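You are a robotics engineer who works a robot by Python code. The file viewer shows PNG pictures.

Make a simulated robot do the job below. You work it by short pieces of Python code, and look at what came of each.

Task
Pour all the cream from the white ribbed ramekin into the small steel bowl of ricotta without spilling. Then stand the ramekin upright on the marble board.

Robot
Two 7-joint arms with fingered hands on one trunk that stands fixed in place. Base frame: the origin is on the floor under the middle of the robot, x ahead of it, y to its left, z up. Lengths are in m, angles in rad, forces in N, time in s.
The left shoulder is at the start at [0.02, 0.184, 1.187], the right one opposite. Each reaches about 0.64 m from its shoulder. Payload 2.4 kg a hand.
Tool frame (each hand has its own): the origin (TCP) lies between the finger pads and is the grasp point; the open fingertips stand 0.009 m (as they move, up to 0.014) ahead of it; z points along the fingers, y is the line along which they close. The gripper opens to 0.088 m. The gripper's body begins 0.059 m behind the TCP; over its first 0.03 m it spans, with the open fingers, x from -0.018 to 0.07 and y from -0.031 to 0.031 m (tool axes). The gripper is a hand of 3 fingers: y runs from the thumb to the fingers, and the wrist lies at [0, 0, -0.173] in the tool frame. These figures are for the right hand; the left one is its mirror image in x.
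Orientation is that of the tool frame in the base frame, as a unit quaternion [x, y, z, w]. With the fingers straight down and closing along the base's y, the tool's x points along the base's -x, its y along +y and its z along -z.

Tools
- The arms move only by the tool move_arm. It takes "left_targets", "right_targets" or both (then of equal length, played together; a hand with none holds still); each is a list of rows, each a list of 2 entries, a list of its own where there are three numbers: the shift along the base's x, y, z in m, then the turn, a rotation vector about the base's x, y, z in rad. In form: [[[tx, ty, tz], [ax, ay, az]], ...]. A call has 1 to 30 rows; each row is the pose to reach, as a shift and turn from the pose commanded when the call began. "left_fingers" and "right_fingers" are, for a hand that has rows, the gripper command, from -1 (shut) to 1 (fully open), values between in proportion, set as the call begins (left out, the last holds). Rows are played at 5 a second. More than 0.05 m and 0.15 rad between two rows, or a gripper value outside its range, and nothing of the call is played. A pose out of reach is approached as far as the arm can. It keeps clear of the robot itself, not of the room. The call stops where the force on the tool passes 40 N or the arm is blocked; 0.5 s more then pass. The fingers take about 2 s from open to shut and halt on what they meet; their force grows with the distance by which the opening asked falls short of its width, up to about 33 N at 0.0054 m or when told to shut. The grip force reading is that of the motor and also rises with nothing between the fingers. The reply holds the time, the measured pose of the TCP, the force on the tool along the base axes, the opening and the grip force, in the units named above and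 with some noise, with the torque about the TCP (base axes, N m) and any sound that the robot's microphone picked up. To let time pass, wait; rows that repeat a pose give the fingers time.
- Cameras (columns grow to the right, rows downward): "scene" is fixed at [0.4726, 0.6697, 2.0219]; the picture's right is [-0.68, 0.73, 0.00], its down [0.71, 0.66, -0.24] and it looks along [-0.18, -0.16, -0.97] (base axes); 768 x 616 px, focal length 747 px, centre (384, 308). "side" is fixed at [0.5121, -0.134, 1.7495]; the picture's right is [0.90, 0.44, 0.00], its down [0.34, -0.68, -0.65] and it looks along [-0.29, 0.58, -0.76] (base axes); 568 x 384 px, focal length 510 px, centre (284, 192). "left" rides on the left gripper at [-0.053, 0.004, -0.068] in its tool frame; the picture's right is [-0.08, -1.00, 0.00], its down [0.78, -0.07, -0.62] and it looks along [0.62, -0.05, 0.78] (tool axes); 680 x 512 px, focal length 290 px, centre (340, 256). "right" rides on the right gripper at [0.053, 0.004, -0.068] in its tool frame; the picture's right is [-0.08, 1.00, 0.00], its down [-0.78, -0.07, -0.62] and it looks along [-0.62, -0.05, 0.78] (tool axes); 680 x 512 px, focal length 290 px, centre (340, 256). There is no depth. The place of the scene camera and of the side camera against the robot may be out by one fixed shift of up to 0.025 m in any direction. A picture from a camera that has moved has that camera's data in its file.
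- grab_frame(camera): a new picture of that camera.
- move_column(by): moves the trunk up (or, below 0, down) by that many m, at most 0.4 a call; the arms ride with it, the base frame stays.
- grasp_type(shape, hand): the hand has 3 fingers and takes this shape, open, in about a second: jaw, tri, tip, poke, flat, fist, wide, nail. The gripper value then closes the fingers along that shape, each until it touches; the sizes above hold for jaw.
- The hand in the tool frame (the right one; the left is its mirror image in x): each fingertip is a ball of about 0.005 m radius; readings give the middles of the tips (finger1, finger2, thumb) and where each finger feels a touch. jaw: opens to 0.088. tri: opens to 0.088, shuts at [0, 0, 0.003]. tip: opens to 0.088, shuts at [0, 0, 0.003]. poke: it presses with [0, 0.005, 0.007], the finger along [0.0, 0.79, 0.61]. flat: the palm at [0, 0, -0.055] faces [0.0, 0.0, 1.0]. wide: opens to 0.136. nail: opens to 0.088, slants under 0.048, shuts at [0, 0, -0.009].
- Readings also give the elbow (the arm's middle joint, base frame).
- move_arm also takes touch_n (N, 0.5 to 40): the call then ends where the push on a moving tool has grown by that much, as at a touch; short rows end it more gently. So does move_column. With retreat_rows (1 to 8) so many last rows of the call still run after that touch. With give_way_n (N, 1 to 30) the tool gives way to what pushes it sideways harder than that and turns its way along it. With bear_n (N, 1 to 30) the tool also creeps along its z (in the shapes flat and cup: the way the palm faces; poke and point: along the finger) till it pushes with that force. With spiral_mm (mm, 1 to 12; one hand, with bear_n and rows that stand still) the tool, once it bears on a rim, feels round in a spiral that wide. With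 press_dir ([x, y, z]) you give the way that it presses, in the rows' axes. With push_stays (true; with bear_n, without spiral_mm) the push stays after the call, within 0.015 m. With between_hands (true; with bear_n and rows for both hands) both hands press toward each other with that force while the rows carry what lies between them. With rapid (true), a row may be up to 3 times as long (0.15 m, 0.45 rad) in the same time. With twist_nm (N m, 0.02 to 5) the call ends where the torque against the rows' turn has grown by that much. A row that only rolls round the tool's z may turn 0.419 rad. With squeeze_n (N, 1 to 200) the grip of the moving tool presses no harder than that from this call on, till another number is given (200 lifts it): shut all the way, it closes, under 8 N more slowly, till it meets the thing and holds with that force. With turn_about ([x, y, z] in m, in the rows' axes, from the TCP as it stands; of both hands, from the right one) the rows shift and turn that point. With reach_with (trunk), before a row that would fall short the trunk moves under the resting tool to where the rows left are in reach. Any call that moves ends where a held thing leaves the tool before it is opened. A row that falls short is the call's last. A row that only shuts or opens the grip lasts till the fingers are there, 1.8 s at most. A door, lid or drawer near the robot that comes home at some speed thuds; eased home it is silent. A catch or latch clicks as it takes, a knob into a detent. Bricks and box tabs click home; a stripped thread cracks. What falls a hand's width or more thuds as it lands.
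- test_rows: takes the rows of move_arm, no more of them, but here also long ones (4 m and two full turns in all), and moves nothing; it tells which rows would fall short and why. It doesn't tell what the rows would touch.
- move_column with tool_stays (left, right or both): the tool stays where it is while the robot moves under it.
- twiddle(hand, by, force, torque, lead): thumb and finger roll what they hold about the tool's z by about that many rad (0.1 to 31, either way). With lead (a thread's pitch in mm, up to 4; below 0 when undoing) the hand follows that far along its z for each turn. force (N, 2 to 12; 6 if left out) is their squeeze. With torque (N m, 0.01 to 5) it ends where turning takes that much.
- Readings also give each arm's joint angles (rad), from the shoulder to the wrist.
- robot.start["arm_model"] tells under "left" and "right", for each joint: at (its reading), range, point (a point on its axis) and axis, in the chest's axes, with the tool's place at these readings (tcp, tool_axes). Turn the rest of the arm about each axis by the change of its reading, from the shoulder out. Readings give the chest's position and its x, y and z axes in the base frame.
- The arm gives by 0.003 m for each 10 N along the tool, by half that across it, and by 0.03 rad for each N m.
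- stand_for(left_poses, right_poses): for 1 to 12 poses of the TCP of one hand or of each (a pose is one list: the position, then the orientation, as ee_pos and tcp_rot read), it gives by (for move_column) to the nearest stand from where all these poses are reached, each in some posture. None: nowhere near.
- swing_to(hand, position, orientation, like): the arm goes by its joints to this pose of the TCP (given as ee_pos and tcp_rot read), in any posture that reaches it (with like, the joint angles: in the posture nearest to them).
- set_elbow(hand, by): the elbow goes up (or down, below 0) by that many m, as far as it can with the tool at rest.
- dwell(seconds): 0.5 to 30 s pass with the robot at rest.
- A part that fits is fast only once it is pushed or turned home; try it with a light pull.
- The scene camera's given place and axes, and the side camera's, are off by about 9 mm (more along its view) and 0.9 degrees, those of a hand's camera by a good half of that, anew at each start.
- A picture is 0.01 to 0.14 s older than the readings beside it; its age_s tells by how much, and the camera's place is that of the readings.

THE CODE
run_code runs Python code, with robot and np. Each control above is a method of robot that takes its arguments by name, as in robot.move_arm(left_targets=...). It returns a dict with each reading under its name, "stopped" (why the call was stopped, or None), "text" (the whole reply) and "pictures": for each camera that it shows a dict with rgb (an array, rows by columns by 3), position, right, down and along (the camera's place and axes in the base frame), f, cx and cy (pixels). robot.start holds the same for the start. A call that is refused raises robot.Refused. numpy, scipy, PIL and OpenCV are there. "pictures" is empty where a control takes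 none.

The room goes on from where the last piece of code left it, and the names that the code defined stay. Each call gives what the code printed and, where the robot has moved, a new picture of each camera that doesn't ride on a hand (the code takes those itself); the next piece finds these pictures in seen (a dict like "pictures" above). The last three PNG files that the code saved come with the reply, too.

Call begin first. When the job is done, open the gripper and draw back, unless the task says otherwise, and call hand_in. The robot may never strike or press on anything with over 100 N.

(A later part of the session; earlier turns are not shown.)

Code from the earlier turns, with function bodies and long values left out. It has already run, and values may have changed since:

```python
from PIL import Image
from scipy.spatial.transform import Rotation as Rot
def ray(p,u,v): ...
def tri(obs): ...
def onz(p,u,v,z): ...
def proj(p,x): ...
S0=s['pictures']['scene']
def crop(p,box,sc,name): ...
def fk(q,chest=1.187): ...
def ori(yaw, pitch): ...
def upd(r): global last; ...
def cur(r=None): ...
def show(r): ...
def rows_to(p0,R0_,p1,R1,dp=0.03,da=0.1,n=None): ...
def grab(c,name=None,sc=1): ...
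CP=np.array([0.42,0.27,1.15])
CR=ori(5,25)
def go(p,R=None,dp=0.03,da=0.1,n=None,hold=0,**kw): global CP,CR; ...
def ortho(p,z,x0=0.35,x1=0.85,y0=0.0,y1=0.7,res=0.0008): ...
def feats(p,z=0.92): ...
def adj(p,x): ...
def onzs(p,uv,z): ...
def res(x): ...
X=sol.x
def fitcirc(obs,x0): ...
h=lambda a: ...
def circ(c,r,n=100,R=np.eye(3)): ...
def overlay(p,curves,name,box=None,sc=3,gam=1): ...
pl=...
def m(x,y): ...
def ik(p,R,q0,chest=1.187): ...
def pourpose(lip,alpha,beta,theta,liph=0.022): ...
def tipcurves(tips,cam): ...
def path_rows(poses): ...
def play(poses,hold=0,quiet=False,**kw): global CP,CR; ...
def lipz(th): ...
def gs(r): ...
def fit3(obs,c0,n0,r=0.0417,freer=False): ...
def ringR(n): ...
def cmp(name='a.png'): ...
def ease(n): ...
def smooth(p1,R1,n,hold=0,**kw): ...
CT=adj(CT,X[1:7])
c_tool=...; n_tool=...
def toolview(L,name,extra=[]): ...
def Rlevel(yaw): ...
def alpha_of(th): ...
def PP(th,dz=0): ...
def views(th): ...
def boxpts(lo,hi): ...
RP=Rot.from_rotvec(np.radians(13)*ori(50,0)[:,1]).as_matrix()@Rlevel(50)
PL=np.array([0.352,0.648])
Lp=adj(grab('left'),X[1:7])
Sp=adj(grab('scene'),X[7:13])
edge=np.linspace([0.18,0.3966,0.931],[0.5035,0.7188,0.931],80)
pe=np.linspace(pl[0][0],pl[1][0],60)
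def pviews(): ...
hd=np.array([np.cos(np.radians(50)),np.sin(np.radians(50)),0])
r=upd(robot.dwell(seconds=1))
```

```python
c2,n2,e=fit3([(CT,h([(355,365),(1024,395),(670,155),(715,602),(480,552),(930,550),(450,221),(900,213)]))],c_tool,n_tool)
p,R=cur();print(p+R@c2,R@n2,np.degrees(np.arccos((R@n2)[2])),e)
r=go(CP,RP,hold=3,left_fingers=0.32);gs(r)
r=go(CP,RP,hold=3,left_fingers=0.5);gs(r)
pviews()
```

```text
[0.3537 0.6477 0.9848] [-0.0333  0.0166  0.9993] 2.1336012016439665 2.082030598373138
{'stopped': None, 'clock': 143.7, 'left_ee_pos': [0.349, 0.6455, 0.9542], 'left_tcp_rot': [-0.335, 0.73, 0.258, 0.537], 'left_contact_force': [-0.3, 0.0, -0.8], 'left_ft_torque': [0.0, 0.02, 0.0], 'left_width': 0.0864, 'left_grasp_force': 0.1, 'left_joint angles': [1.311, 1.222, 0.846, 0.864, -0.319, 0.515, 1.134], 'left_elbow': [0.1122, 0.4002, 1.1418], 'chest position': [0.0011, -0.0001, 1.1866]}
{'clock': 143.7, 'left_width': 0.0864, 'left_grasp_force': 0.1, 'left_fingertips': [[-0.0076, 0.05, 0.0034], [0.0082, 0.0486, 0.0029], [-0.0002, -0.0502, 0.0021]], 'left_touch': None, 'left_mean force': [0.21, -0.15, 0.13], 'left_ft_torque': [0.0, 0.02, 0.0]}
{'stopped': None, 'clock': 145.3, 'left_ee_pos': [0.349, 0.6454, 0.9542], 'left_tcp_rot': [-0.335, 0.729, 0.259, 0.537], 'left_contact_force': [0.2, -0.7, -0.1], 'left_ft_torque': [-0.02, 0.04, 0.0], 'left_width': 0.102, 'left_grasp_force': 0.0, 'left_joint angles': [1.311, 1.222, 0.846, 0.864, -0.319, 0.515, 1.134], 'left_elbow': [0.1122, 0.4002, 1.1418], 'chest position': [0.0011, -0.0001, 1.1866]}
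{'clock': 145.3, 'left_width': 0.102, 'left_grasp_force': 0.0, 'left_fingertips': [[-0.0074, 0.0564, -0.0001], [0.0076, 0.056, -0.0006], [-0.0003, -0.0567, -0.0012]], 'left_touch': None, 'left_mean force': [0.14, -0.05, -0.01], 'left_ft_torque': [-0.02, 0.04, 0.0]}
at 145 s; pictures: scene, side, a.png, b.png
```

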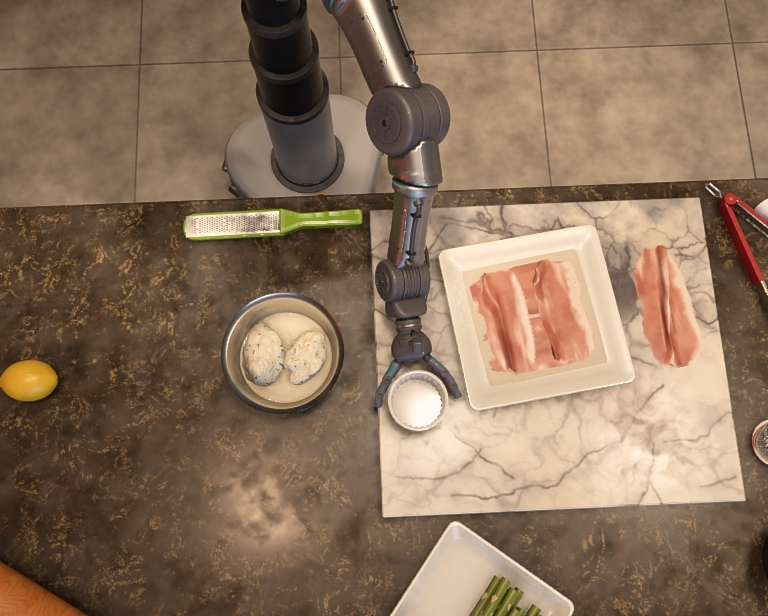

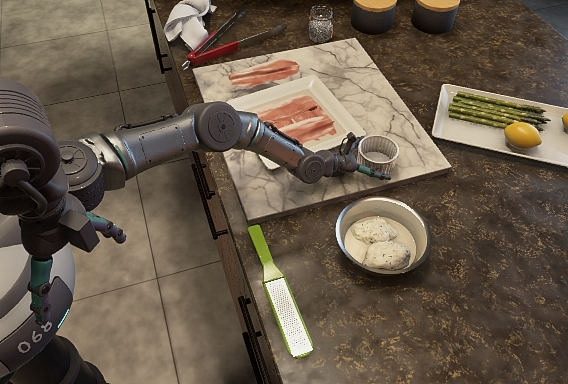

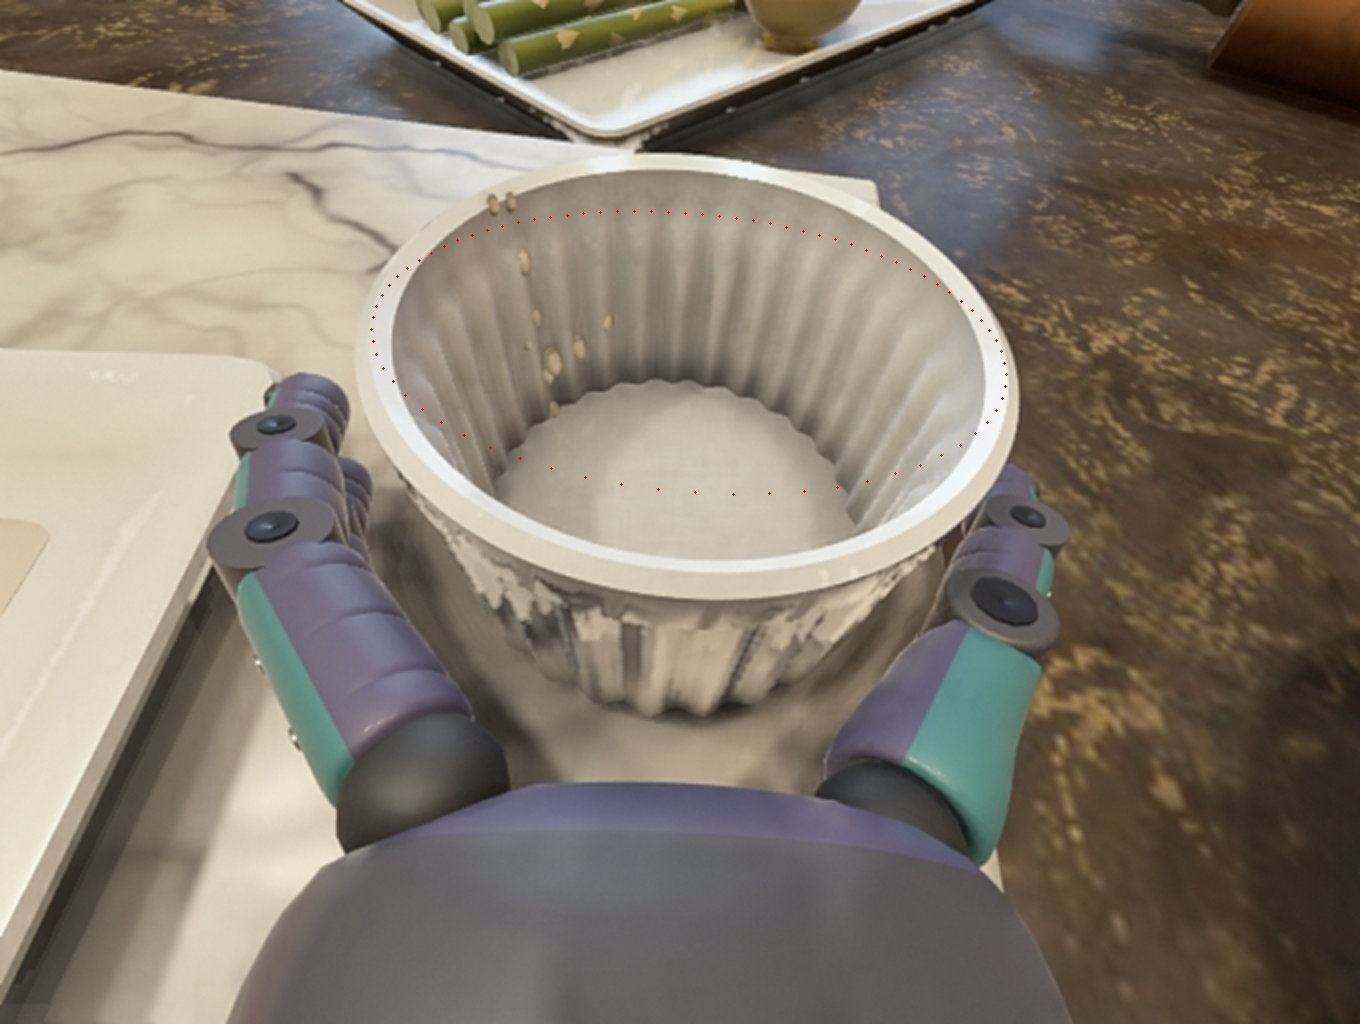

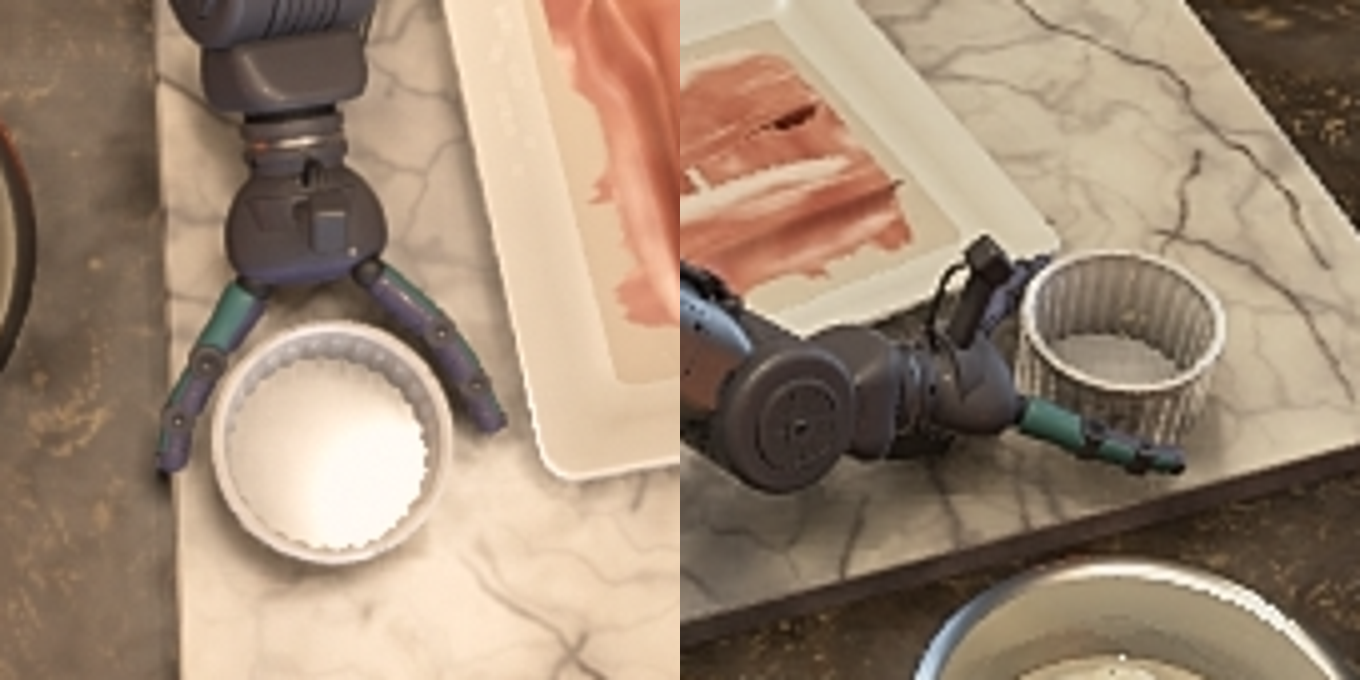

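```python
r=go(CP-0.04*hd+[0,0,0.04],RP,n=10,touch_n=4)
if r['stopped'] is None:
    r=smooth(CP-0.03*hd+[0,0,0.09],RP,8)
    r=smooth([0.35,0.43,1.19],ori(30,35),14)
    r=upd(robot.dwell(seconds=2))
    grab('left','a.png',2)
    Sf=grab('scene');Df=grab('side')
    box=(90,200,500,500)
    a=np.vstack([np.array(Image.fromarray(q['rgb']).crop(box).resize((1025,750),Image.BICUBIC)) for q in(S0,Sf)])
    Image.fromarray(a).save('b.png')
    Image.fromarray(Df['rgb']).crop((230,100,500,384)).resize((1080,1136),Image.BICUBIC).save('c.png')
```

```text
{'stopped': None, 'clock': 148.0, 'left_ee_pos': [0.3236, 0.6148, 0.9939], 'left_tcp_rot': [-0.334, 0.73, 0.258, 0.537], 'left_contact_force': [-0.1, -0.2, -0.3], 'left_ft_torque': [-0.04, 0.02, 0.03], 'left_width': 0.102, 'left_grasp_force': 0.1, 'left_joint angles': [1.632, 1.55, 0.874, 1.379, -0.194, 0.674, 0.623], 'left_elbow': [0.0487, 0.4235, 1.1716], 'chest position': [0.001, -0.0001, 1.1866]}
{'stopped': None, 'clock': 150.0, 'left_ee_pos': [0.3033, 0.5912, 1.0844], 'left_tcp_rot': [-0.334, 0.73, 0.258, 0.537], 'left_contact_force': [0.4, -0.9, 0.1], 'left_ft_torque': [0.0, 0.01, -0.02], 'left_width': 0.102, 'left_grasp_force': 0.1, 'left_joint angles': [1.754, 1.841, 1.23, 1.752, 0.185, 0.796, -0.094], 'left_elbow': [-0.0185, 0.421, 1.1731], 'chest position': [0.001, -0.0001, 1.1866]}
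{'stopped': None, 'clock': 153.0, 'left_ee_pos': [0.3499, 0.4307, 1.1912], 'left_tcp_rot': [-0.229, 0.857, 0.121, 0.445], 'left_contact_force': [0.0, 0.3, -0.1], 'left_ft_torque': [-0.01, -0.02, 0.0], 'left_width': 0.102, 'left_grasp_force': 0.1, 'left_joint angles': [1.915, 1.599, 1.682, 2.012, 1.004, 1.384, -0.689], 'left_elbow': [0.0386, 0.4248, 1.1989], 'chest position': [0.0011, -0.0001, 1.1866]}
at 155 s; pictures: scene, side, a.png, b.png, c.png
```

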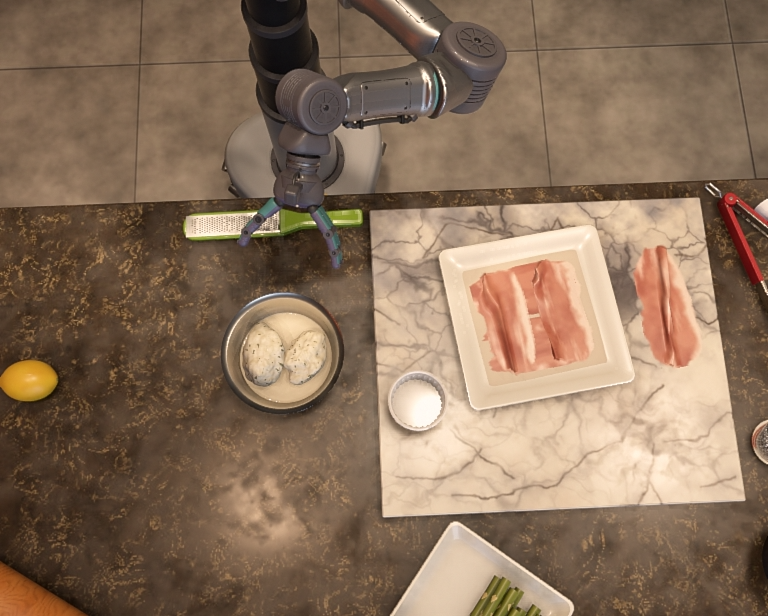

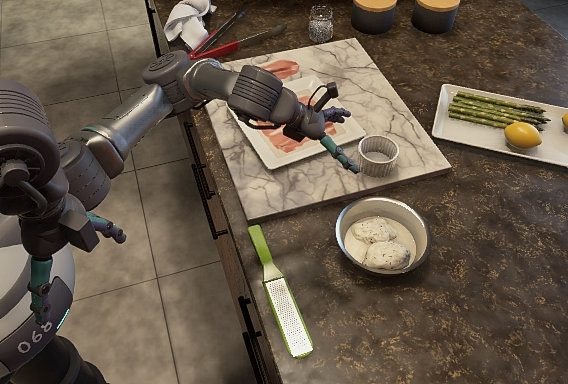

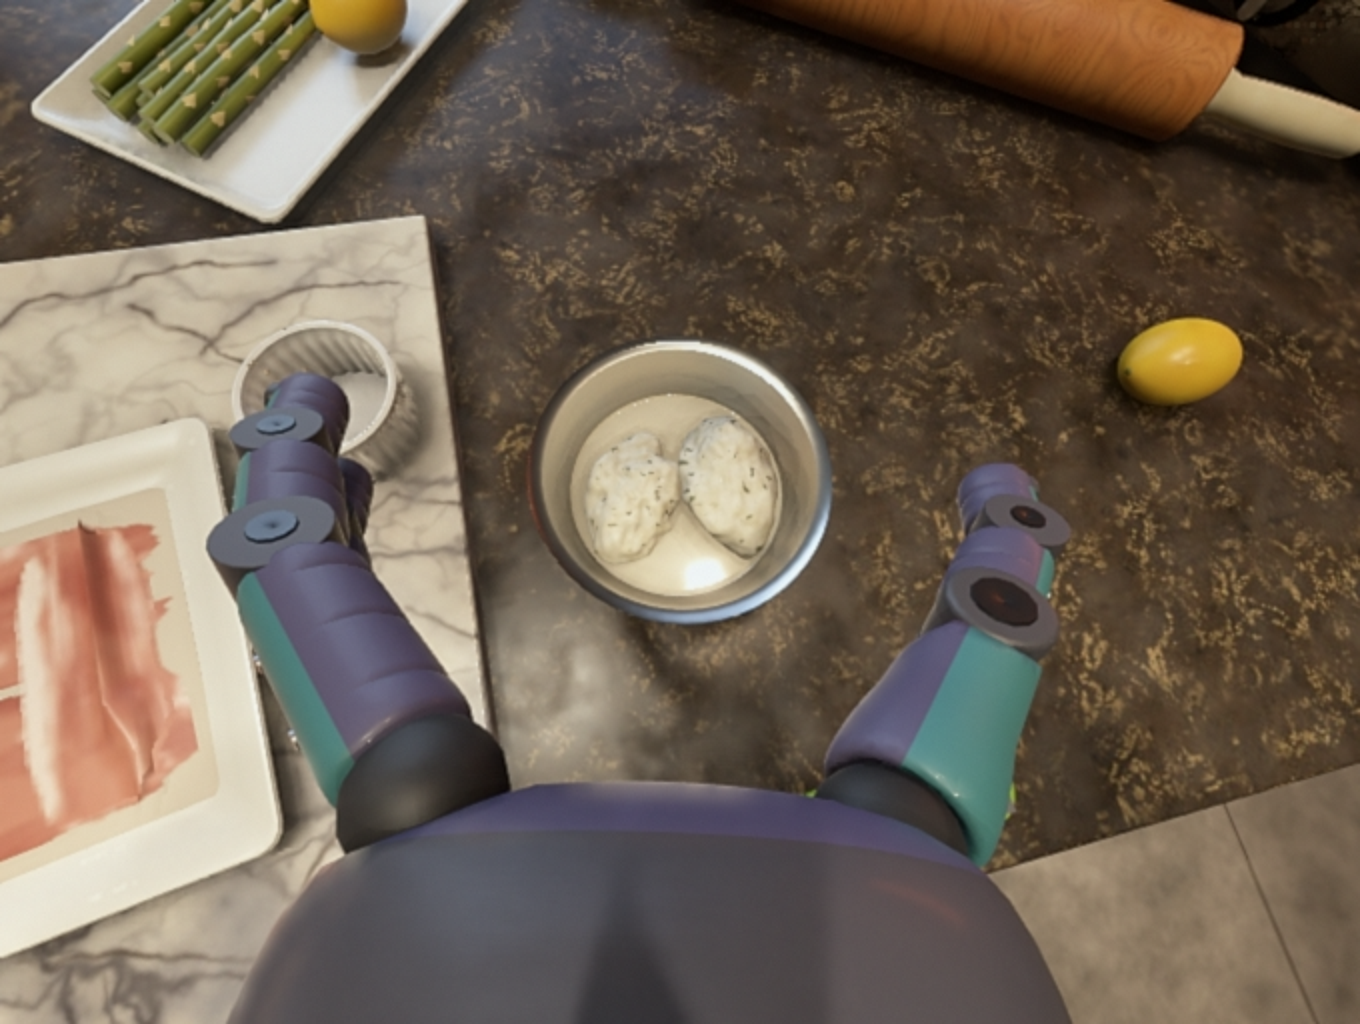

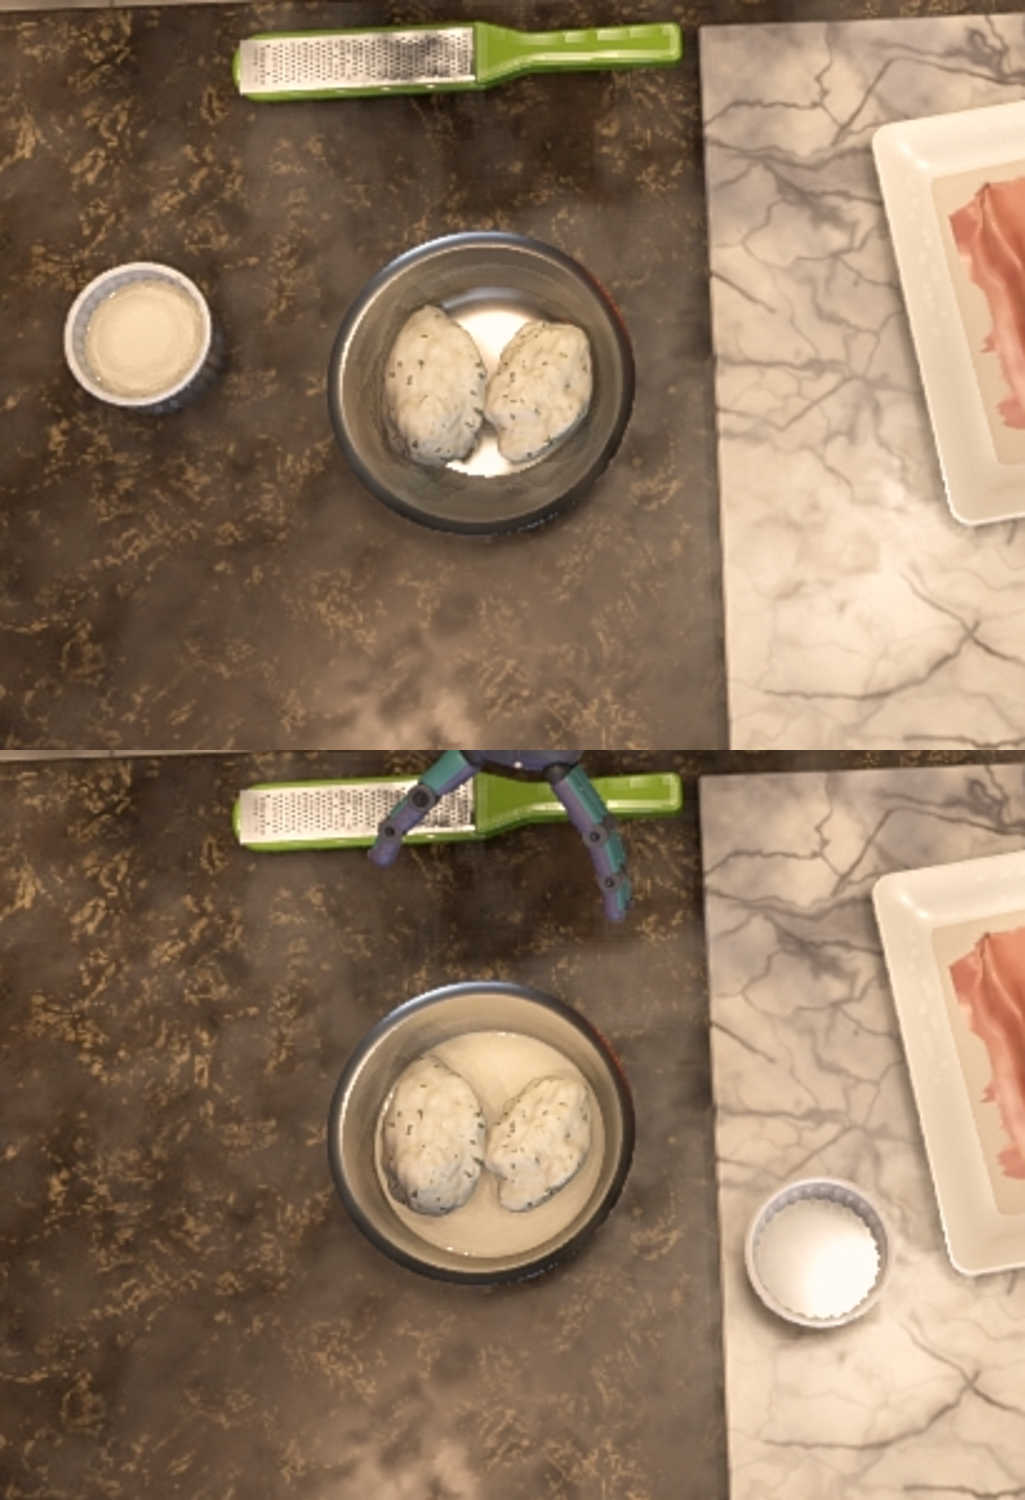

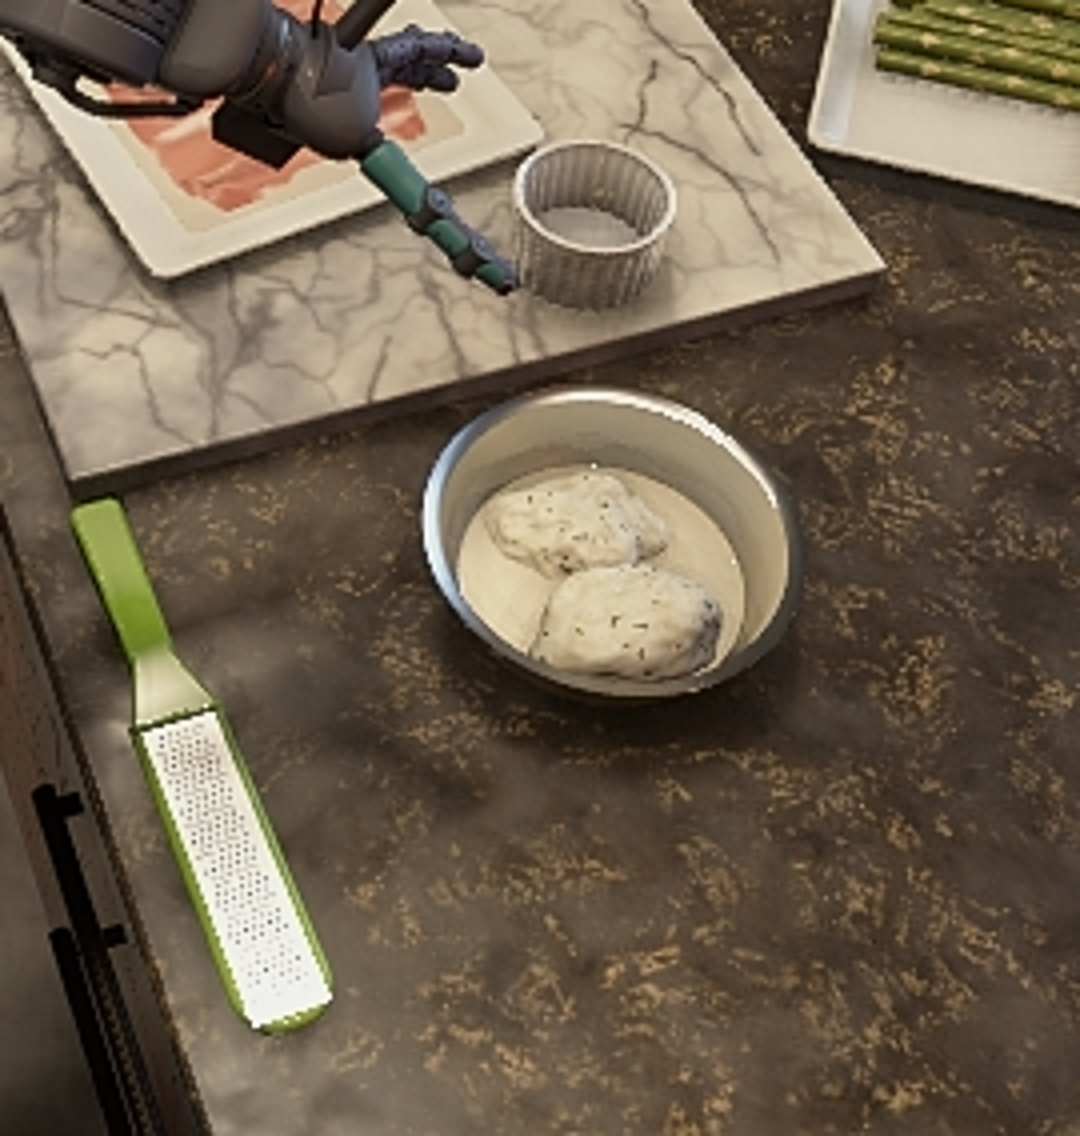

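Request:
hand_in()

```text
Handed in.
```

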